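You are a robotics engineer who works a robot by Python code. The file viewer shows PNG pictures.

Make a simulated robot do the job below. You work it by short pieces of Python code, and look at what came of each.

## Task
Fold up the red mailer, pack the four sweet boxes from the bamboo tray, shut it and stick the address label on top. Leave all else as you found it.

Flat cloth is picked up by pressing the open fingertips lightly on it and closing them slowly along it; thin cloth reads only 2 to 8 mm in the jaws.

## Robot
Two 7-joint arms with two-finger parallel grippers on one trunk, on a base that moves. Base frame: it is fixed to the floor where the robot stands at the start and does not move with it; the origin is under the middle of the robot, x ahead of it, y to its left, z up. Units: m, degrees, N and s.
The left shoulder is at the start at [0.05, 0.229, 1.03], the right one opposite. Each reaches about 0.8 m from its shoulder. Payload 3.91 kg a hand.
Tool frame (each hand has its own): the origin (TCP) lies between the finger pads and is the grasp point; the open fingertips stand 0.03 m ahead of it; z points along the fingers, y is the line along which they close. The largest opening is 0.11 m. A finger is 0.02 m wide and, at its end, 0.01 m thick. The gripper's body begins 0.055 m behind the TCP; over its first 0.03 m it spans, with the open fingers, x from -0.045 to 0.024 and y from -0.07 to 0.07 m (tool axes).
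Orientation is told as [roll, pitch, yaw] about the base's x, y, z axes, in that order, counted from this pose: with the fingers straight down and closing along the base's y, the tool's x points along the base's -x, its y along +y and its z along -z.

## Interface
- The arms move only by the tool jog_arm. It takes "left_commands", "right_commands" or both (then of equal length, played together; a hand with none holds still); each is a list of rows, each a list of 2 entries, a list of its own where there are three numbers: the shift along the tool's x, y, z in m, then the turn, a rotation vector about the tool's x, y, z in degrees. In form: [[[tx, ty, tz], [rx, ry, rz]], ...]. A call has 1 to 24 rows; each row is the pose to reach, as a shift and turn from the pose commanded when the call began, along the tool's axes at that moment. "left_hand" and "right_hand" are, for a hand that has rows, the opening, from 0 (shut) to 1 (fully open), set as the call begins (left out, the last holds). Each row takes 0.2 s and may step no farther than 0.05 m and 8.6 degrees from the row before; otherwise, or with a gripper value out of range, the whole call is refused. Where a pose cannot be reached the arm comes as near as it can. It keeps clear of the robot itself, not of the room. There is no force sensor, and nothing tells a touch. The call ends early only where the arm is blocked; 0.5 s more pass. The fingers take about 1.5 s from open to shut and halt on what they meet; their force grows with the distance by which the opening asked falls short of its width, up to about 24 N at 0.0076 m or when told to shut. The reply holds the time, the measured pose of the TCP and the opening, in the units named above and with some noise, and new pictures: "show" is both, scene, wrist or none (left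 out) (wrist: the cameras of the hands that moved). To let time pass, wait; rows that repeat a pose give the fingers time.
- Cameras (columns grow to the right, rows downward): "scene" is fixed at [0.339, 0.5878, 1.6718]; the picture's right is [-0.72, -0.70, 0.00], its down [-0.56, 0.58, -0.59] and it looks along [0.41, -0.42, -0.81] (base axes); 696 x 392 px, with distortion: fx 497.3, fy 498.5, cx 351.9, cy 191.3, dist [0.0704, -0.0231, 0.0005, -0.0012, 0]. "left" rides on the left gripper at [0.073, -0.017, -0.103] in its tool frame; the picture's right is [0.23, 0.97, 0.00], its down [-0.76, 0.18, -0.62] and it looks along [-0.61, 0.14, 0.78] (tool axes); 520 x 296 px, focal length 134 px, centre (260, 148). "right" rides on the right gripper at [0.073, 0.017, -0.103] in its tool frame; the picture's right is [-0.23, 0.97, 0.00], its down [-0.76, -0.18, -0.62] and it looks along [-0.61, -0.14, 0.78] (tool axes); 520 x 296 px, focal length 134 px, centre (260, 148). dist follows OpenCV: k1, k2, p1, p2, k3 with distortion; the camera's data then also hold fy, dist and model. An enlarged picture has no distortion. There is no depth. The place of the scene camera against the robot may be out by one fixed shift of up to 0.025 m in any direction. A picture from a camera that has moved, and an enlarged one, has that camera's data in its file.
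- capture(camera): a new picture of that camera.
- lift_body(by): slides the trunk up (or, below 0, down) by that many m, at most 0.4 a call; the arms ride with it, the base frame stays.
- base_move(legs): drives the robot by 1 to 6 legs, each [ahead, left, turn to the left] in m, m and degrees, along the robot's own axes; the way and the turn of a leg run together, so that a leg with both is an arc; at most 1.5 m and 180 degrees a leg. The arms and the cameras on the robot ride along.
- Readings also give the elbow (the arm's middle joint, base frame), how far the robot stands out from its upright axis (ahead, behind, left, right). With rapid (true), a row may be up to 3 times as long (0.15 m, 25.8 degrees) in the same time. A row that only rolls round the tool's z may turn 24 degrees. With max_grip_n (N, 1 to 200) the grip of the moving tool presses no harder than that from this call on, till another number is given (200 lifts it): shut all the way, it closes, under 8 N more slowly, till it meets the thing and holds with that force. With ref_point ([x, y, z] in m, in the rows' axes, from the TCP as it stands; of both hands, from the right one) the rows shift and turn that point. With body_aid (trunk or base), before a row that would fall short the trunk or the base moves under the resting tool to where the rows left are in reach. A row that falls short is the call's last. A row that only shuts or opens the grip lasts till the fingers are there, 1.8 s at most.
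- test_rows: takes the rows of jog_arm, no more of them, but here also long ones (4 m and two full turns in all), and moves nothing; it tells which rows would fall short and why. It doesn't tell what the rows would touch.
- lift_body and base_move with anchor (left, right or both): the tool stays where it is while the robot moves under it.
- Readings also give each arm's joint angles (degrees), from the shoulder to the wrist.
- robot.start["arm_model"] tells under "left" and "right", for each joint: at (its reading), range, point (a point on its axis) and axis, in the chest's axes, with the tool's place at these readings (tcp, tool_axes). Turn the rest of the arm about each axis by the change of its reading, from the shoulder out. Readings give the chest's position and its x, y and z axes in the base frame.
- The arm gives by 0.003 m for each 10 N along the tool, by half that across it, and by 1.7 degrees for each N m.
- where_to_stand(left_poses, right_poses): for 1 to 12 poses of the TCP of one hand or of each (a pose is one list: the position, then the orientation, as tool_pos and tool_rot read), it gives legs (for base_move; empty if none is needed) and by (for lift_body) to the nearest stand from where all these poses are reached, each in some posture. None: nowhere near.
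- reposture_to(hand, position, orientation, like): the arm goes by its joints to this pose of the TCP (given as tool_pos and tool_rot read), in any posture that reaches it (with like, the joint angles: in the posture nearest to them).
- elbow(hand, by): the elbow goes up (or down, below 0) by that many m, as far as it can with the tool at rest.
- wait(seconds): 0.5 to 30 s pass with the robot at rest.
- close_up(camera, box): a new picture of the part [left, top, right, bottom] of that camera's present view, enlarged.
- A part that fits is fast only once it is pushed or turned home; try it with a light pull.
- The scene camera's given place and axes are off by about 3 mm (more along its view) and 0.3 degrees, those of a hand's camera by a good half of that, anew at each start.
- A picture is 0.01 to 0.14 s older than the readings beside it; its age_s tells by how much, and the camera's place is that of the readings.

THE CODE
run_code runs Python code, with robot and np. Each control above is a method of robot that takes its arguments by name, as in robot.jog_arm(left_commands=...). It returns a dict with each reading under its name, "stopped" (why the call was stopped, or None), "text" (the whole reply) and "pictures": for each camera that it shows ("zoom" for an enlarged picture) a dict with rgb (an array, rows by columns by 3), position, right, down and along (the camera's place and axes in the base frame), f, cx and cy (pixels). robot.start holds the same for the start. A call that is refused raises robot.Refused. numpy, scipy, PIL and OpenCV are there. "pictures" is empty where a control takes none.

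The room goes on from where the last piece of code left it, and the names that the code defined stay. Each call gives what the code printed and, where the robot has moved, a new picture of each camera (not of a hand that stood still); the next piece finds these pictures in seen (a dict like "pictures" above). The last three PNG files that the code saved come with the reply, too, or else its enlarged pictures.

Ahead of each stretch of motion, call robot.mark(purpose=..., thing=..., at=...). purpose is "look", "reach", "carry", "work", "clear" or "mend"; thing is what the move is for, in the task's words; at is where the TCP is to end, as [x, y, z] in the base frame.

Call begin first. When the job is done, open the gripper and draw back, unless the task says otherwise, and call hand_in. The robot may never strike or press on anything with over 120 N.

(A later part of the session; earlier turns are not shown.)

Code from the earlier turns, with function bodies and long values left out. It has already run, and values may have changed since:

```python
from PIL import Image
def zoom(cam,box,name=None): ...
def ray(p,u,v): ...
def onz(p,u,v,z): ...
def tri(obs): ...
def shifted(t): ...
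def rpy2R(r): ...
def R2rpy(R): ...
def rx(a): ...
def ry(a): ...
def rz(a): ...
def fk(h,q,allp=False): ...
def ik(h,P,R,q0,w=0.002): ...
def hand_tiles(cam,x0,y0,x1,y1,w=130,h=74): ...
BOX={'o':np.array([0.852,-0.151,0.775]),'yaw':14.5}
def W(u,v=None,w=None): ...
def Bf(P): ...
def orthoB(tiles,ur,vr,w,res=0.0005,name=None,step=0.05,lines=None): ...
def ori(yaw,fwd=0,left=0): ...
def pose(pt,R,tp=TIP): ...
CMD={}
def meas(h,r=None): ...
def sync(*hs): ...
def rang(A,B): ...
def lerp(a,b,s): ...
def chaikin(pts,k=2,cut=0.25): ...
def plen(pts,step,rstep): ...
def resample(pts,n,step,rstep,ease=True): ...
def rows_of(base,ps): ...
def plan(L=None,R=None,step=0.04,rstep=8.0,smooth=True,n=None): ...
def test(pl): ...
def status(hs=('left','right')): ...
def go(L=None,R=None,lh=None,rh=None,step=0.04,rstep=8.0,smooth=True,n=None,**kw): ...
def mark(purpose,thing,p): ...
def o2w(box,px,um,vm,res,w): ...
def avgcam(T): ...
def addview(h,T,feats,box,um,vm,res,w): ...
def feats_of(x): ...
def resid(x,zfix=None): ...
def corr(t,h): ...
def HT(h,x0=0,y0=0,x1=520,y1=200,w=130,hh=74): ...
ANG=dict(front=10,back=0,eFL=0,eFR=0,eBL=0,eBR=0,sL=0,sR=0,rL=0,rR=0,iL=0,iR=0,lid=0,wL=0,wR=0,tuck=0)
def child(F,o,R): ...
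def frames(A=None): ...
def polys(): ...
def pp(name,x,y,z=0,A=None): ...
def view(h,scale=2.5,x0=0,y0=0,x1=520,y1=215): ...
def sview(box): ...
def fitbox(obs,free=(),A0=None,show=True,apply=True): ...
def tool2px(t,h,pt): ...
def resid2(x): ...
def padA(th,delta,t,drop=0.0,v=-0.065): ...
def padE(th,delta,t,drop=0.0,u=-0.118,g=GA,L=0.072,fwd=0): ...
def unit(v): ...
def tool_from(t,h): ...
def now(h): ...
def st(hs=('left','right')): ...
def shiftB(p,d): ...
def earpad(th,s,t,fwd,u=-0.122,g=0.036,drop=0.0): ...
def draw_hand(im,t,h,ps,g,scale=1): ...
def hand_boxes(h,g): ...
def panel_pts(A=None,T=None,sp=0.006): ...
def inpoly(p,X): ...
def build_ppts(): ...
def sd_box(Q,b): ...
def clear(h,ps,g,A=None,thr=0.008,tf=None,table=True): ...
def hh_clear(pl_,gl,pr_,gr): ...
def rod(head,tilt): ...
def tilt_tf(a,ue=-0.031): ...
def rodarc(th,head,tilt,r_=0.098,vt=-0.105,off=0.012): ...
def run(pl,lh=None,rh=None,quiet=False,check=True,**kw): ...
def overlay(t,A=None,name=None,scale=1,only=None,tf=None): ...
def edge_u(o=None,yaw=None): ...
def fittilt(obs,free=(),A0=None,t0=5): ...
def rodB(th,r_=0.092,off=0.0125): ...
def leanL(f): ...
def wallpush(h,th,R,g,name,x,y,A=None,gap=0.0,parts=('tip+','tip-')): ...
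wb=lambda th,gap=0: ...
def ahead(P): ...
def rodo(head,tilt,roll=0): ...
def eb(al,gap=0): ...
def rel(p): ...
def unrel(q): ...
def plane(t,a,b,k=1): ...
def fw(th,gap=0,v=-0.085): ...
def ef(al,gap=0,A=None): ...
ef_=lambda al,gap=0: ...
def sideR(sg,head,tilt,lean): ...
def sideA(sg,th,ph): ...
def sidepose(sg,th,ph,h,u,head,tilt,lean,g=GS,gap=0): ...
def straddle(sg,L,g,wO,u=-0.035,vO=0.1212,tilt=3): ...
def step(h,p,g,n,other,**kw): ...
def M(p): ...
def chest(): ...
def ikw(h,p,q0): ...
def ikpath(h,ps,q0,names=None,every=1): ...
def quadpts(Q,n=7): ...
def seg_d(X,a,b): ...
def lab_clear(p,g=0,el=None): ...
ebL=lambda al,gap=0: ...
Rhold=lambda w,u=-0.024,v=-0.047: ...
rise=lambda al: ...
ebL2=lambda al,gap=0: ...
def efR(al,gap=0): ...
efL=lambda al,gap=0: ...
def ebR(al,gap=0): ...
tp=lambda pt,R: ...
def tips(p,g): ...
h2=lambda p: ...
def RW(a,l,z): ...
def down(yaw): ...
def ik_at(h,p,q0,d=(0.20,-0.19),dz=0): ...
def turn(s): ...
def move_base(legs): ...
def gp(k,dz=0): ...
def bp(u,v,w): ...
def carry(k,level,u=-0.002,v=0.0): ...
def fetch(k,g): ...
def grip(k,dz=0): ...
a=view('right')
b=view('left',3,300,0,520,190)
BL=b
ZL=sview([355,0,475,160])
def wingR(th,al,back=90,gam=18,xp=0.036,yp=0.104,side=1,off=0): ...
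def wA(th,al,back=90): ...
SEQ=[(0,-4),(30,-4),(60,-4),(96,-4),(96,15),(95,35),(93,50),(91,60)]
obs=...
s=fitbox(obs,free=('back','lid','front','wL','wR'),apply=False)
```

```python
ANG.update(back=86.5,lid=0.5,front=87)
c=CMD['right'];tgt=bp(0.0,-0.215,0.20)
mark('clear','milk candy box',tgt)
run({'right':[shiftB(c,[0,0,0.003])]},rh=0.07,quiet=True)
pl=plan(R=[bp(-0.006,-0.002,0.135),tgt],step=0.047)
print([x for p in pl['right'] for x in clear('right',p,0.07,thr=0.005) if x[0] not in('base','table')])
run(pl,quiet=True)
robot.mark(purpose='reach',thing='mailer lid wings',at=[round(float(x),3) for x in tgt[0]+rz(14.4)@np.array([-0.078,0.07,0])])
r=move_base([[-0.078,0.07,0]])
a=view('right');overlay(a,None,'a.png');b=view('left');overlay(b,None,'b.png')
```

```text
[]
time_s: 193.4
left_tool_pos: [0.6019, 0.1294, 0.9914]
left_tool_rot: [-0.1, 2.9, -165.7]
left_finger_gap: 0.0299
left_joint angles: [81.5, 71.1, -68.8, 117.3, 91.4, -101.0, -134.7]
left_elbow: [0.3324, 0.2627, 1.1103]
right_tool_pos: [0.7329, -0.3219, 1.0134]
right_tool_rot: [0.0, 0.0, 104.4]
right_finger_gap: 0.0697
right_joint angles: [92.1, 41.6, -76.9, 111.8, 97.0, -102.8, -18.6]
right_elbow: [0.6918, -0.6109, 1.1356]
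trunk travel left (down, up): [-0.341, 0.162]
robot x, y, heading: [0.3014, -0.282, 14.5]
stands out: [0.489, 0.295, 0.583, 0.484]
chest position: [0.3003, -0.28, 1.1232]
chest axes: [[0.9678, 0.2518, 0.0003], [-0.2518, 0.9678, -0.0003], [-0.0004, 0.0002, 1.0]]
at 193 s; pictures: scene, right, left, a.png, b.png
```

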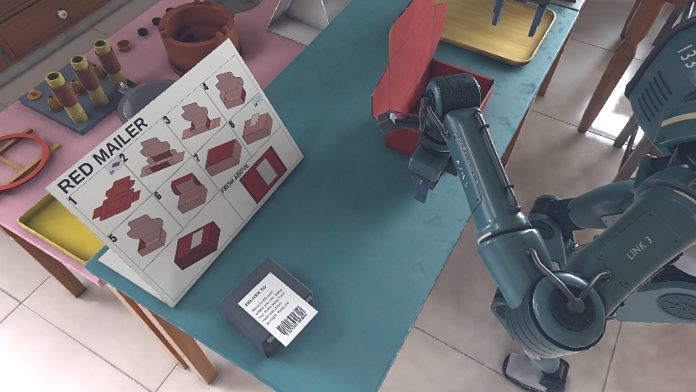

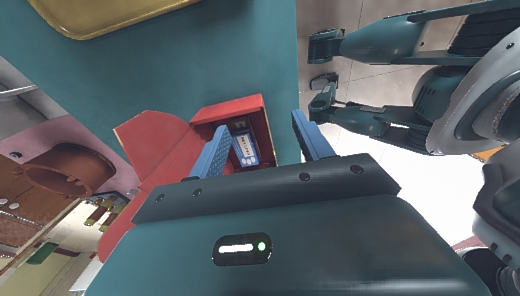

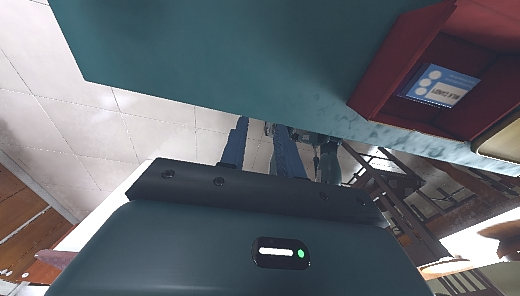

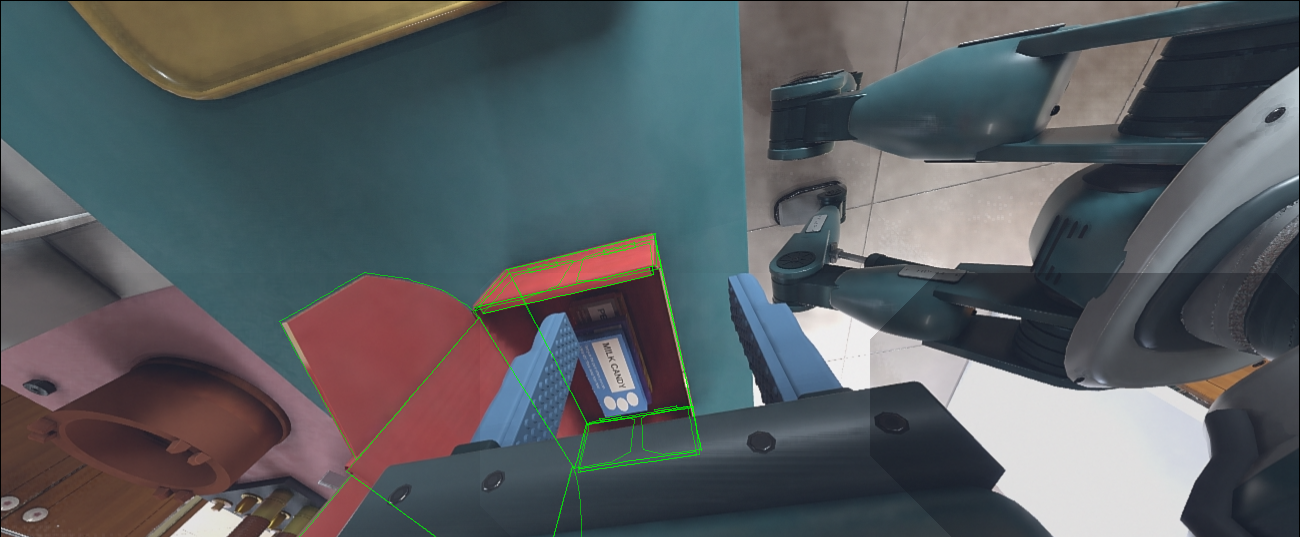

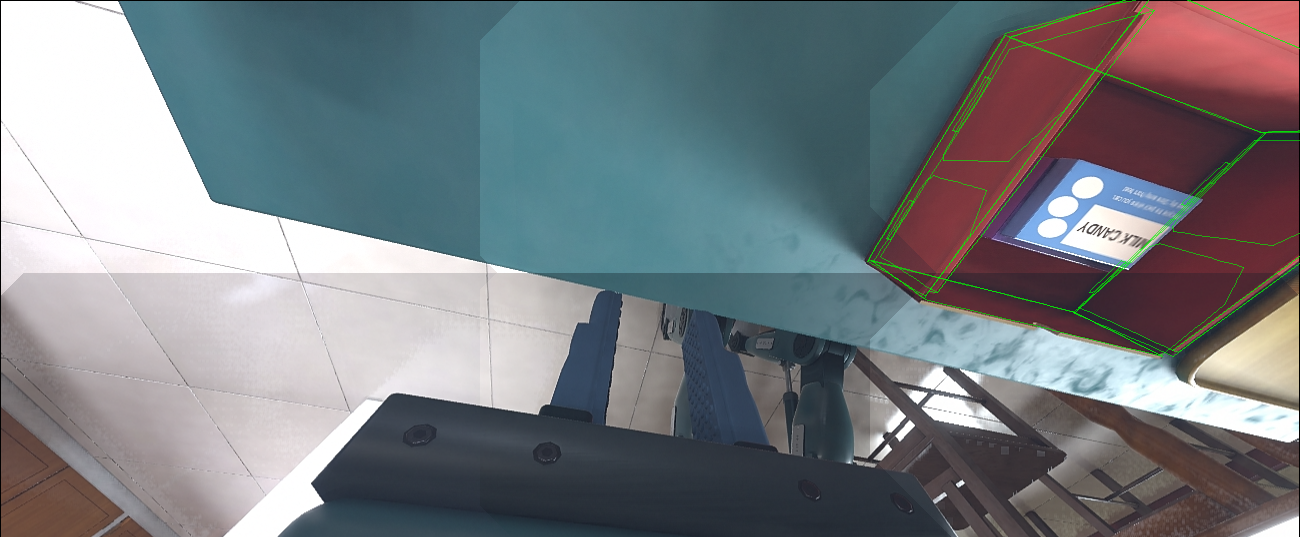

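```python
GAM=16
wr=lambda th,al,back=None,off=0,**k: wingR(th,al,back=ANG['back'] if back is None else back,gam=GAM,side=-1,off=off,**k)
al0=ANG['lid']+ANG['back']-90
pre=wr(0,al0,off=0.05);preL=M(pre)
wR1=shiftB(pre,[-0.07,-0.012,0.008]);wL1=shiftB(lerp(CMD['left'],preL,0.6),[0,0.015,0.03])
pl=plan(L=[wL1,preL],R=[wR1,pre],step=0.045,rstep=8.4)
for h in pl: print(h,[x for p in pl[h] for x in clear(h,p,0.05,thr=0.01)])
mark('reach','mailer lid wings',pre)
run(pl,lh=0.028,rh=0.028,max_grip_n=200)
st()
a=view('right');overlay(a,None,'a.png',only=['wR','lid','tuck','sR','base','back']);b=view('left');overlay(b,None,'b.png',only=['wL','lid','tuck','sL','base','back'])
```

```text
left []
right []
t 196.4
left tip [0.0903 0.1591 0.2285] err(mm) [ 0.7  0.1 -2.9] rot err 0.3 gap 0.0281 q [90, 28, -71, 61, 96, -100, -54]
right tip [ 0.09   -0.1605  0.2334] err(mm) [ 0.5 -1.2  2. ] rot err 0.3 gap 0.0283 q [90, 29, -71, 62, 96, -101, -54]
left settled tip [0.089  0.1606 0.2301] err(mm) [-0.6  1.5 -1.4] rot [-0.1 -0.1 -0. ]
right settled tip [ 0.0883 -0.1598  0.2333] err(mm) [-1.2 -0.6  1.9] rot [-0.2  0.   0.2]
at 196 s; pictures: scene, right, left, a.png, b.png
```

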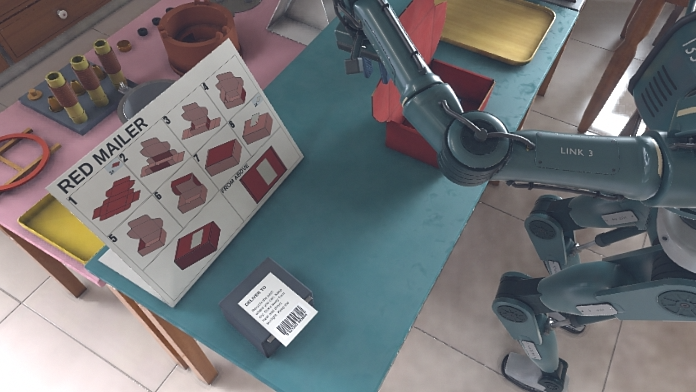

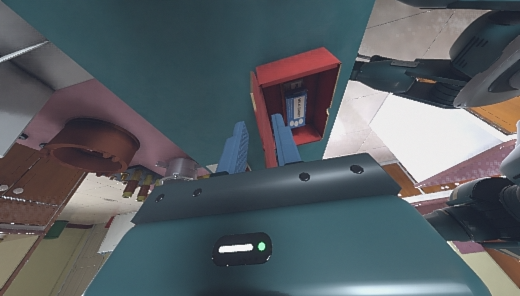

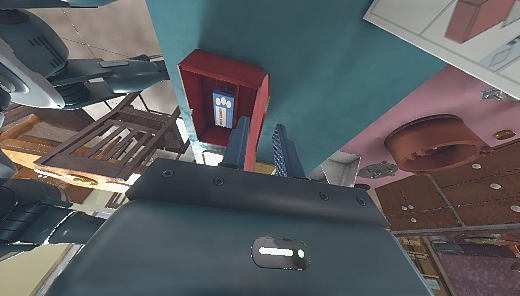

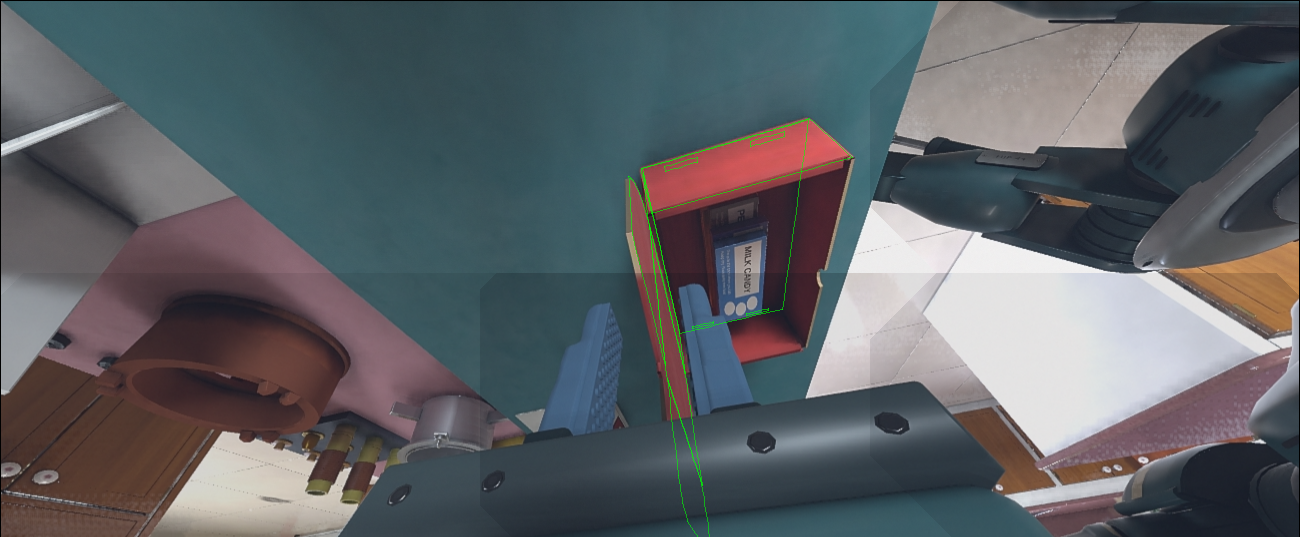

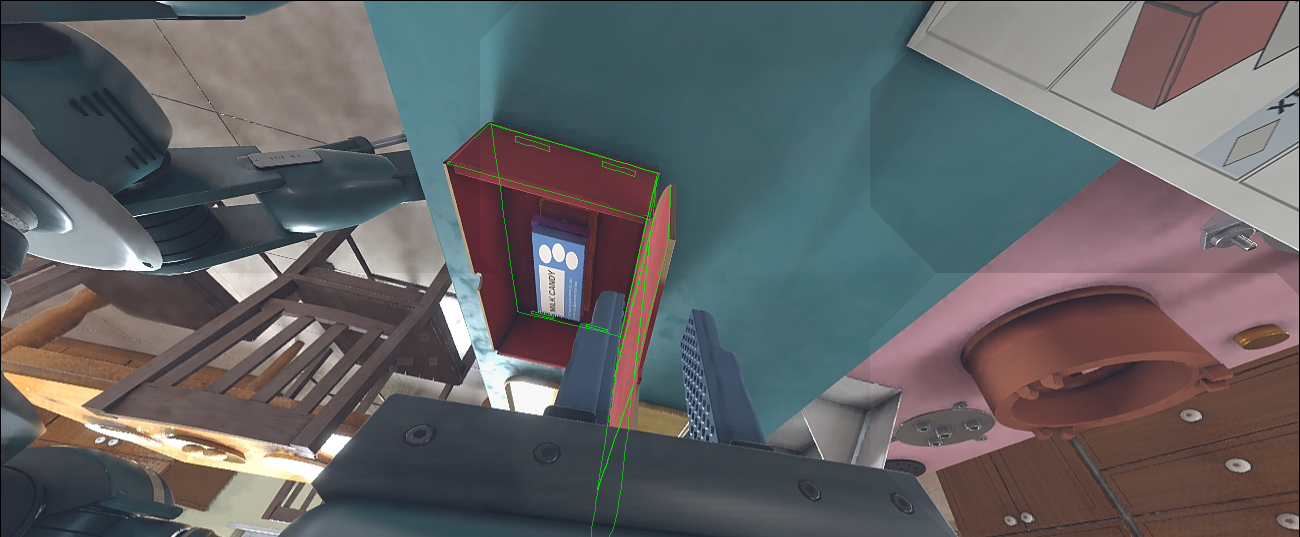

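```python
a=view('right',6,235,35,350,175);b=view('left',6,165,35,285,175);Image.fromarray(a['rgb']).save('a.png');Image.fromarray(b['rgb']).save('b.png')
```

```text
at 196 s; pictures: a.png, b.png
```

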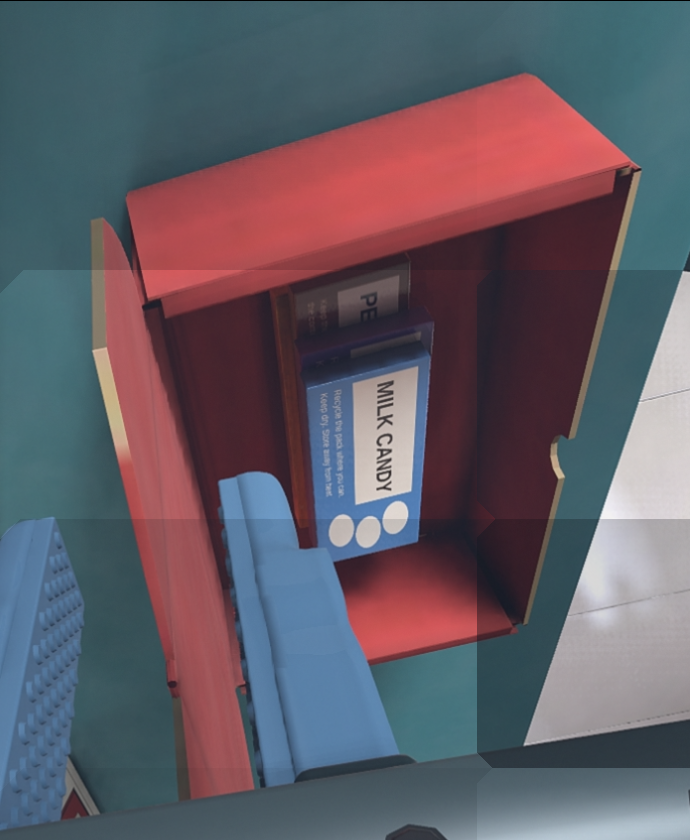

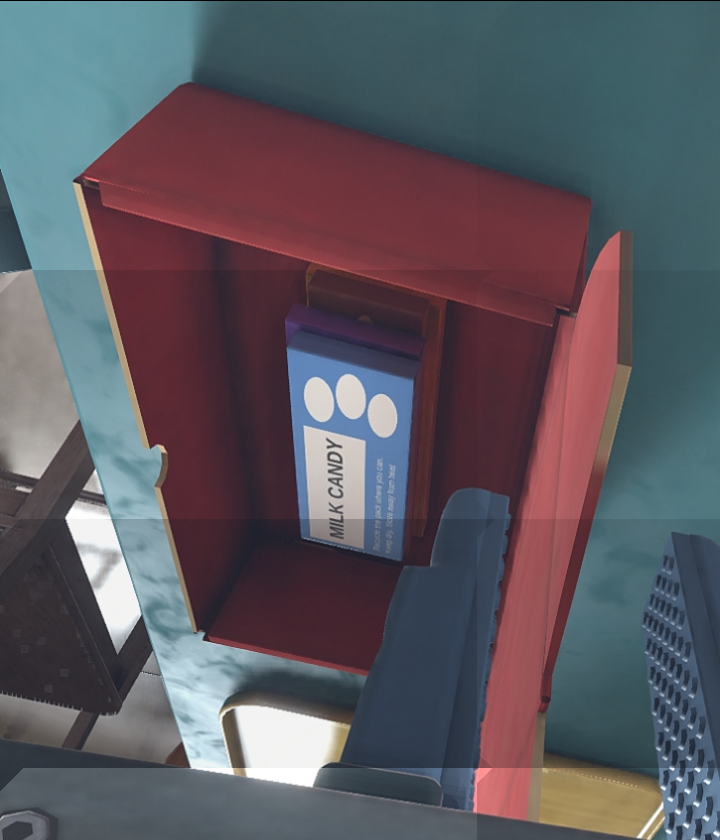

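```python
for nm,pa,pb in [('front top R',(637,171),(195,632)),('front top L',(526,624),(77,182)),('notch R',(572,438),(157,487)),('notch L',(561,478),(149,447)),('milk RF',(430,353),(301,540)),('milk LF',(418,541),(287,344))]:
    X,e=tri([(a,*pa),(b,*pb)]);print(nm,Bf(X).round(4),round(e[0]*1000,1))
for t,ps_ in ((a,[(527,73),(126,194)]),(b,[(187,83),(590,199)])): print([Bf(onz(t,*p,BOX['o'][2]+0.001)).round(4) for p in ps_])
obs=[(a,(637,171),'front',(0.0782,0.116,0)),(b,(195,632),'front',(0.0782,0.116,0)),(a,(526,624),'front',(0.0782,-0.116,0)),(b,(77,182),'front',(0.0782,-0.116,0)),
 (a,(527,73),'base',(-0.077,-0.1215,-0.0005)),(a,(126,194),'base',(0.078,-0.1215,-0.0005)),(b,(187,83),'base',(-0.077,0.1215,-0.0005)),(b,(590,199),'base',(0.078,0.1215,-0.0005)),
 (a,(100,349),'wR',(0.0705,0.121,0)),(a,(98,219),'wR',(0.0705,0.066,0)),(b,(624,365),'wL',(0.0705,-0.121,0)),(b,(626,232),'wL',(0.0705,-0.066,0)),
 (a,(177,697),'lid',(0.153,-0.106,0)),(b,(541,712),'lid',(0.153,0.106,0)),(a,(172,662),'lid',(0.146,-0.1093,0)),(b,(548,678),'lid',(0.146,0.1093,0))]
s=fitbox(obs,free=('back','lid','front','wL','wR'),apply=False)
```

```text
front top R [-0.0807 -0.1173  0.0797] 0.5
front top L [-0.0817  0.1179  0.0795] 0.1
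notch R [-0.0812 -0.0108  0.0796] 0.2
notch L [-0.0807  0.0116  0.0793] 0.0
milk RF [-0.0274 -0.0517  0.0544] 0.4
milk LF [-0.0279  0.06    0.0533] 0.1
[array([-0.0755, -0.1213,  0.001 ]), array([ 0.079 , -0.1205,  0.001 ])]
[array([-0.0777,  0.1211,  0.001 ]), array([0.0766, 0.1222, 0.001 ])]
shift(mm, box axes) [-0.2  0.5  0. ] dyaw 0.31 {'back': np.float64(80.3), 'lid': np.float64(8.6), 'front': np.float64(86.9), 'wL': np.float64(2.3), 'wR': np.float64(4.1)} res [1.3 1.1 1.1 1.6 1.  0.5 0.5 0.6 1.7 1.3 1.7 1.3 1.1 1.2 2.2 2. ]
at 196 s; pictures: none, as the robot has not moved
```

```python
BOX['o']=W(0,0.0005,0);BOX['yaw']+=0.3
def onv(t,px,v):
    o,d=ray(t,*px);o=Bf(o);d=d@rz(BOX['yaw']);return o+d*(v-o[1])/d[1]
def onw(t,px,w): return Bf(onz(t,*px,BOX['o'][2]+w))
for t,px,v in [(a,(100,349),-0.1798),(a,(98,219),-0.1798),(a,(177,697),-0.106),(a,(172,662),-0.1093),(b,(624,365),0.1798),(b,(626,232),0.1798),(b,(541,712),0.106),(b,(548,678),0.1093)]: print(onv(t,px,v).round(4))
print('rim R back inner',onw(a,(167,318),0.081),'rim R front inner',onw(a,(613,192),0.081),'wall top back',onw(a,(147,300),0.081))
print('rim L back inner',onw(b,(551,325),0.081),'rim L front inner',onw(b,(103,205),0.081),'wall top back',onw(b,(571,309),0.081))
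print('far rims',onv(a,(514,631),0.1135),onv(b,(206,636),-0.1135))
```

```text
[ 0.0885 -0.1798  0.1979]
[ 0.0847 -0.1798  0.1461]
[ 0.0926 -0.106   0.2303]
[ 0.092  -0.1093  0.2221]
[0.0905 0.1798 0.1972]
[0.0869 0.1798 0.1459]
[0.0928 0.106  0.23  ]
[0.0928 0.1093 0.2221]
rim R back inner [ 0.0739 -0.1136  0.081 ] rim R front inner [-0.0737 -0.1136  0.081 ] wall top back [ 0.079  -0.1217  0.081 ]
rim L back inner [0.0738 0.1139 0.081 ] rim L front inner [-0.0737  0.1134  0.081 ] wall top back [0.0791 0.1213 0.081 ]
far rims [-0.0718  0.1135  0.0851] [-0.0738 -0.1135  0.0835]
at 196 s; pictures: none, as the robot has not moved
```

```python
ANG.update(back=87.5,lid=-2.2,front=87,wL=0,wR=0);al0=-4.7
g0=wr(0,al0,yp=0.102)
mark('reach','mailer lid wings',g0)
go(L=[M(g0)],R=[g0],n=2,quiet=True)
r=run({'left':[M(g0)],'right':[g0]},lh=0.0,rh=0.0)
st()
a=view('right');overlay(a,None,'a.png',only=['wR','lid','tuck','sR','base','back']);b=view('left');overlay(b,None,'b.png',only=['wL','lid','tuck','sL','base','back'])
TH=[0,7,14,22,30,38,46,54,62,70,78,86,92,95]
alw=lambda th: np.interp(th,[0,30,62,95],[al0,-9,-9,-4])
PW=[wr(t,alw(t),yp=0.102) for t in TH[1:]]
print(set(c[:2] for t,p in zip(TH[1:],PW) for c in clear('right',p,0.002,wA(t,alw(t),87.5),thr=0.005) if c[0]!='wR'))
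test({'right':PW,'left':[M(p) for p in PW]});
```

```text
t 198.7
left tip [0.0892 0.1448 0.1808] err(mm) [ 0.5 -0.6 -0.4] rot err 0.2 gap 0.0026 q [85, 26, -72, 62, 94, -96, -53]
right tip [ 0.089  -0.1484  0.1798] err(mm) [ 0.3 -3.1 -1.5] rot err 0.2 gap 0.0024 q [85, 28, -72, 62, 94, -97, -54]
left settled tip [0.0889 0.1444 0.1797] err(mm) [ 0.3 -1.  -1.5] rot [ 0.2 -0.   0.1]
right settled tip [ 0.0879 -0.1463  0.1805] err(mm) [-0.8 -1.1 -0.7] rot [ 0.1 -0.1 -0.3]
set()
13 rows: every row is in reach
at 199 s; pictures: scene, right, left, a.png, b.png
```

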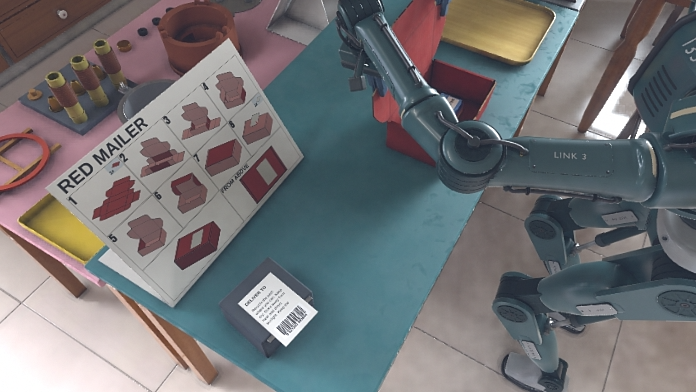

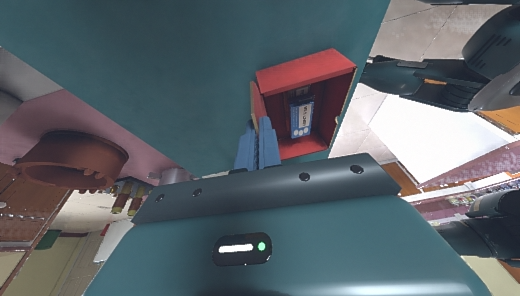

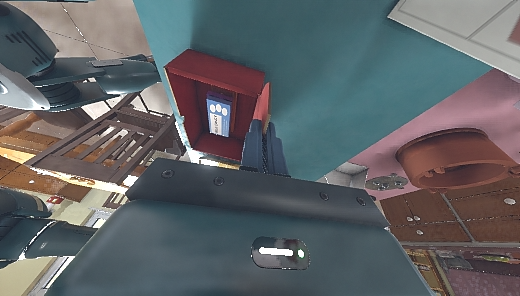

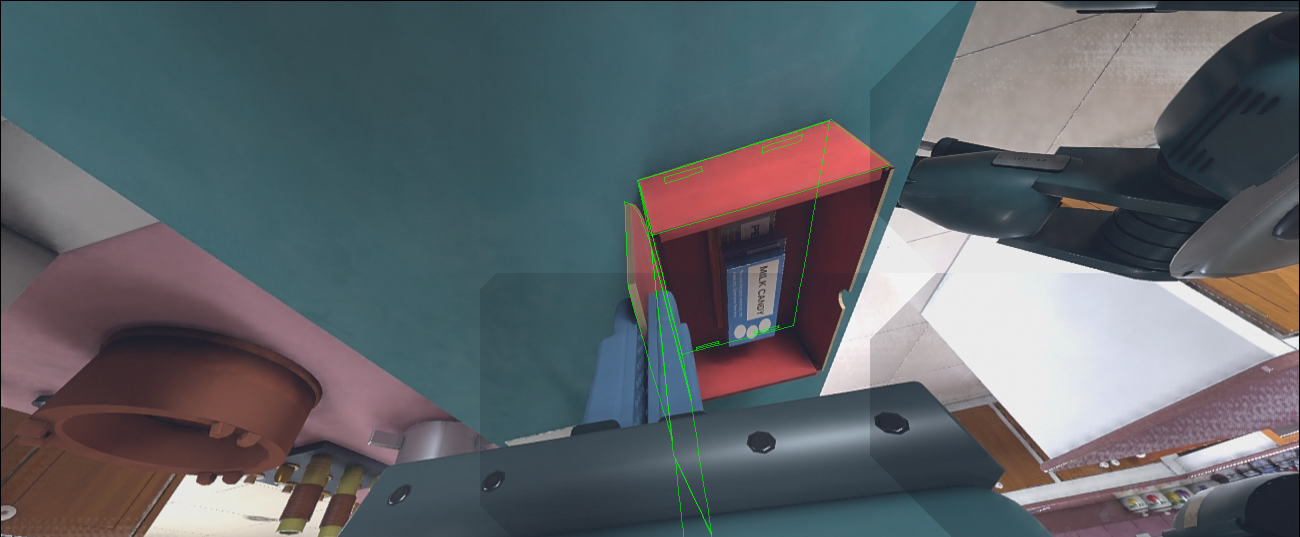

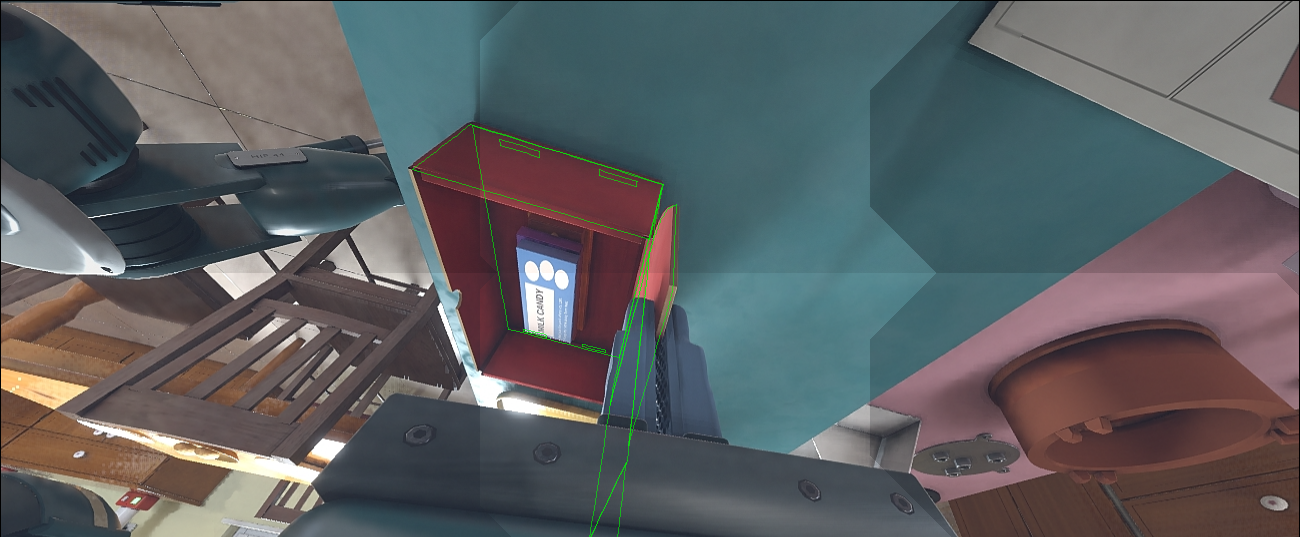

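```python
mark('work','mailer lid wings',PW[-1])
run({'right':PW[:6],'left':[M(p) for p in PW[:6]]})
st()
A=wA(46,alw(46),87.5)
a=view('right');overlay(a,A,'a.png',only=['wR','lid','sR','base']);b=view('left');overlay(b,A,'b.png',only=['wL','lid','sL','base'])
```

```text
t 200.5
right tip [ 0.0707 -0.1376  0.1843] err(mm) [-0.  -3.5 -0.1] rot err 0.5 gap 0.0024 q [84, 31, -72, 78, 88, -94, 2]
left tip [0.0717 0.1334 0.1843] err(mm) [ 1.  -0.8 -0.1] rot err 0.4 gap 0.0023 q [85, 30, -72, 77, 88, -94, 3]
left settled tip [0.0713 0.1355 0.1844] err(mm) [ 0.6  1.2 -0. ] rot [-0.  -0.3 -0.1]
right settled tip [ 0.0711 -0.136   0.1841] err(mm) [ 0.4 -1.8 -0.3] rot [ 0.2 -0.3  0.2]
at 200 s; pictures: scene, right, left, a.png, b.png
```

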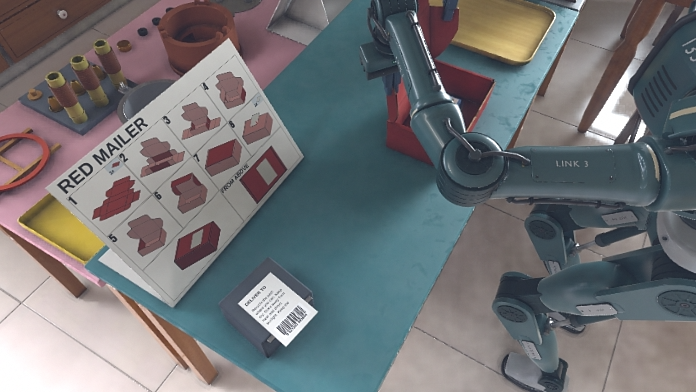

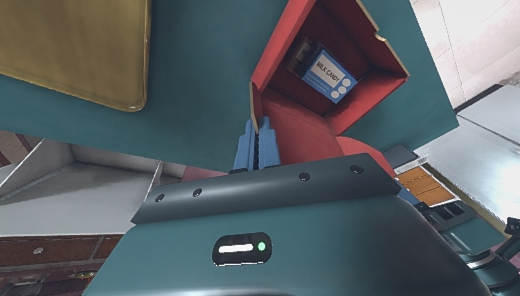

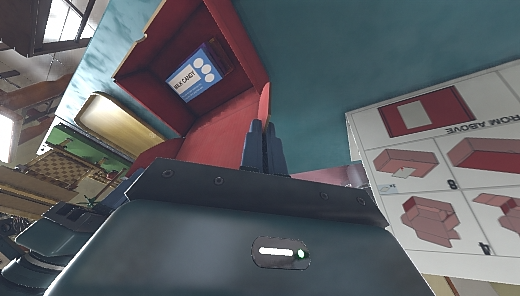

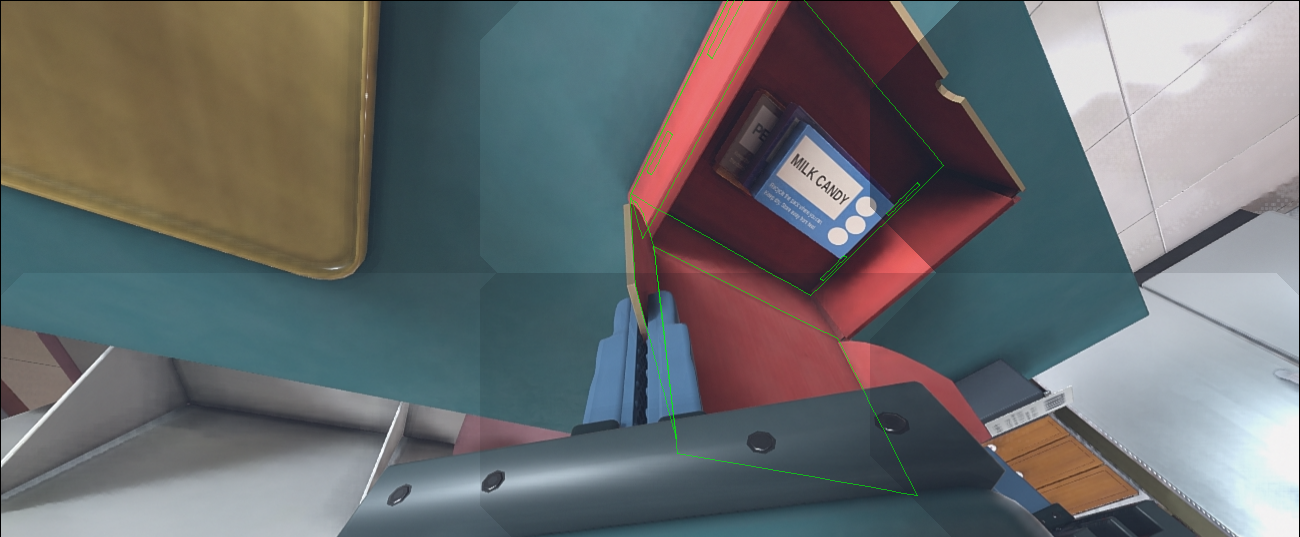

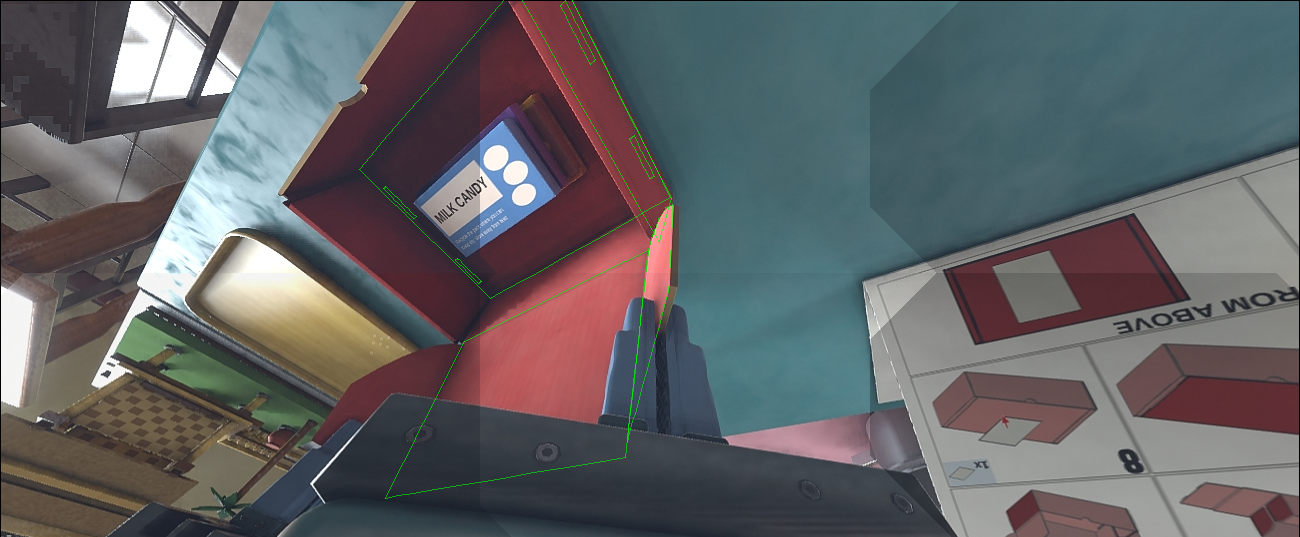

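```python
ZSG=corr(zoom('left',[365,75,490,145]),'left');Image.fromarray(ZSG['rgb']).resize((1040,592),Image.BICUBIC).save('c.png')
TH2=[54,62,70,78,86,93,98]
PW2=[wr(t,alw(t),yp=0.102) for t in TH2]
run({'right':PW2,'left':[M(p) for p in PW2]})
st()
A=wA(95,-4,87.5)
a=view('right');overlay(a,A,'a.png',only=['wR','wL','lid','rR','rL','base']);b=view('left');overlay(b,A,'b.png',only=['wL','wR','lid','rL','rR','base'])
```

```text
t 202.4
right tip [ 0.0517 -0.1052  0.1831] err(mm) [-0.1 -1.  -0.8] rot err 0.2 gap 0.0024 q [86, 26, -75, 89, 74, -99, 67]
left tip [0.053  0.1052 0.1838] err(mm) [ 1.2  1.  -0.1] rot err 0.2 gap 0.0023 q [86, 25, -75, 88, 74, -99, 68]
left settled tip [0.0523 0.1044 0.1834] err(mm) [ 0.6  0.1 -0.5] rot [-0.1  0.1 -0.1]
right settled tip [ 0.0511 -0.1048  0.1851] err(mm) [-0.7 -0.5  1.3] rot [ 0.  -0.1  0.1]
at 202 s; pictures: scene, right, left, c.png, a.png, b.png
```

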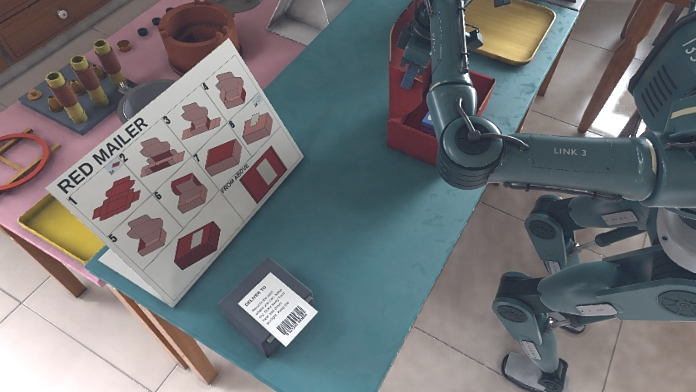

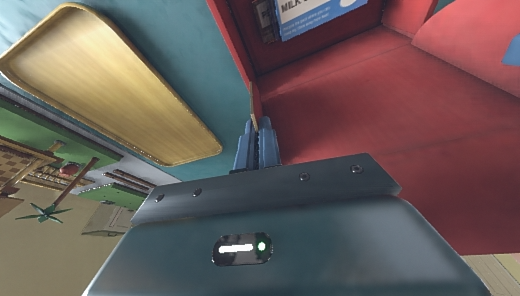

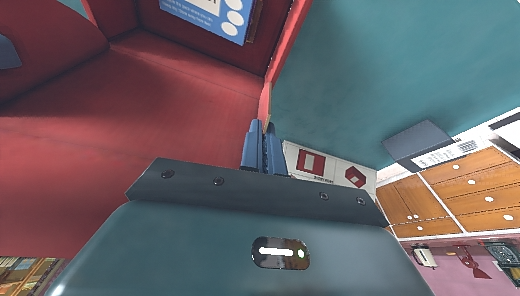

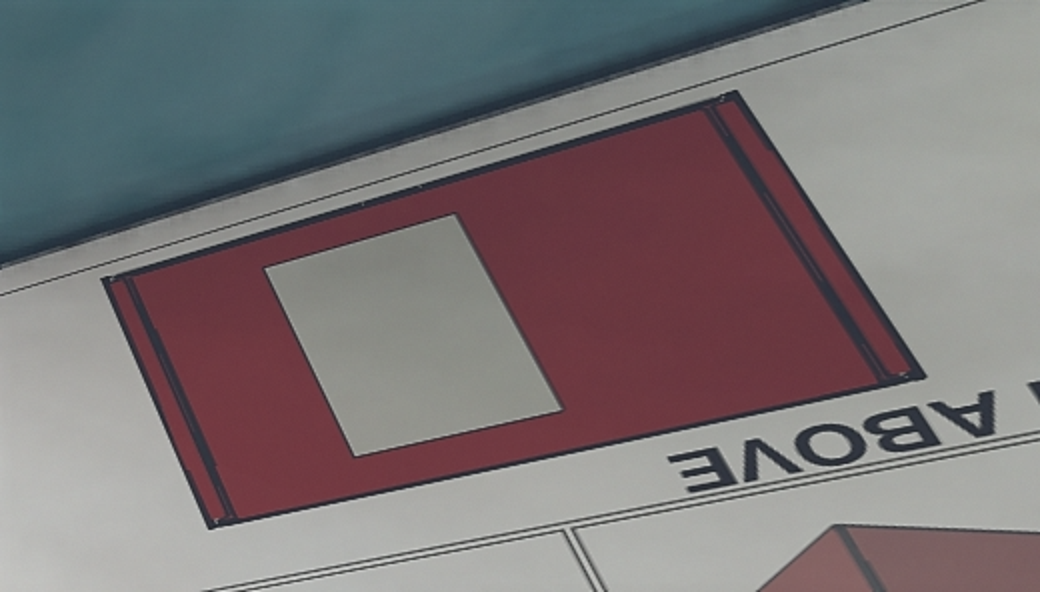

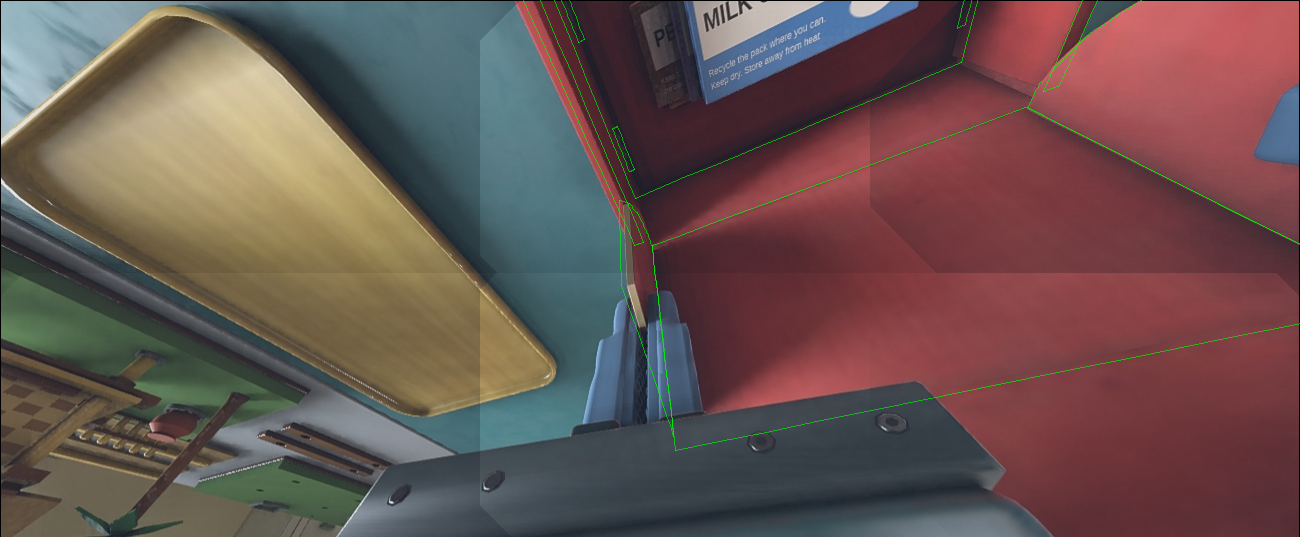

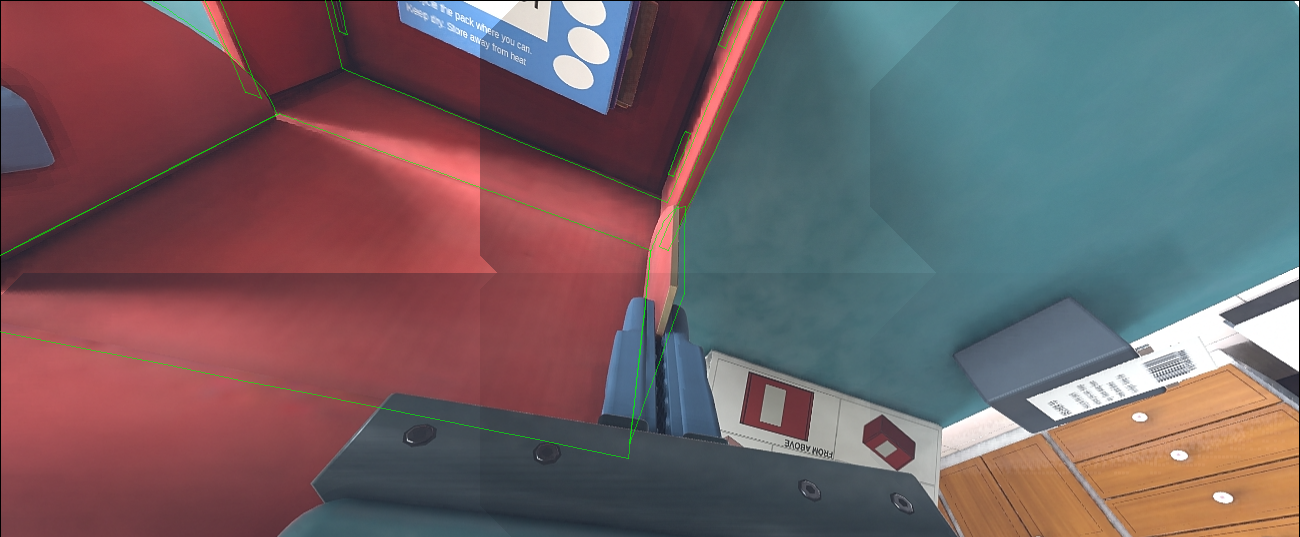

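```python
ALS=[2,9,16,23,30,37,44,51,57]
bk=lambda al: np.interp(al,[-4,25],[87.5,90.3]);wt=lambda al: np.interp(al,[-4,35,57],[97,95,92])
PL_=[wr(wt(al),al,back=bk(al),yp=0.102) for al in ALS]
for al,p in zip(ALS,PL_):
    c=[c for c in clear('right',p,0.002,wA(wt(al),al,bk(al)),thr=0.012) if c[0]!='wR']
    if c: print(al,c)
mark('work','mailer lid',PL_[-1])
run({'right':PL_,'left':[M(p) for p in PL_]})
st()
A=wA(92,57,90.3)
a=view('right');overlay(a,A,'a.png',only=['wR','wL','lid','rR','rL','base','front']);b=view('left');overlay(b,A,'b.png',only=['wL','wR','lid','rL','rR','base','front'])
z3=sview([380,40,510,180]);overlay(z3,A,'c.png',only=['wL','lid','tuck','rL','sL','front'],scale=2);
```

```text
2 [('tuck', 'knob', 11.2)]
9 [('tuck', 'knob', 11.4)]
16 [('tuck', 'knob', 11.6)]
23 [('tuck', 'knob', 11.9)]
t 204.5
right tip [-0.0274 -0.11    0.1068] err(mm) [ 1.4 -1.9  1.8] rot err 0.3 gap 0.0024 q [70, 36, -113, 130, -16, -98, 109]
left tip [-0.027   0.1066  0.1066] err(mm) [ 1.7 -1.1  1.5] rot err 0.6 gap 0.0022 q [71, 34, -114, 129, -15, -98, 110]
left settled tip [-0.0277  0.1086  0.105 ] err(mm) [ 1.1  0.7 -0. ] rot [-0.2  0.1 -0.2]
right settled tip [-0.0287 -0.109   0.1075] err(mm) [ 0.1 -0.9  2.5] rot [-0.3  0.2 -0.1]
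at 205 s; pictures: scene, right, left, a.png, b.png, c.png
```

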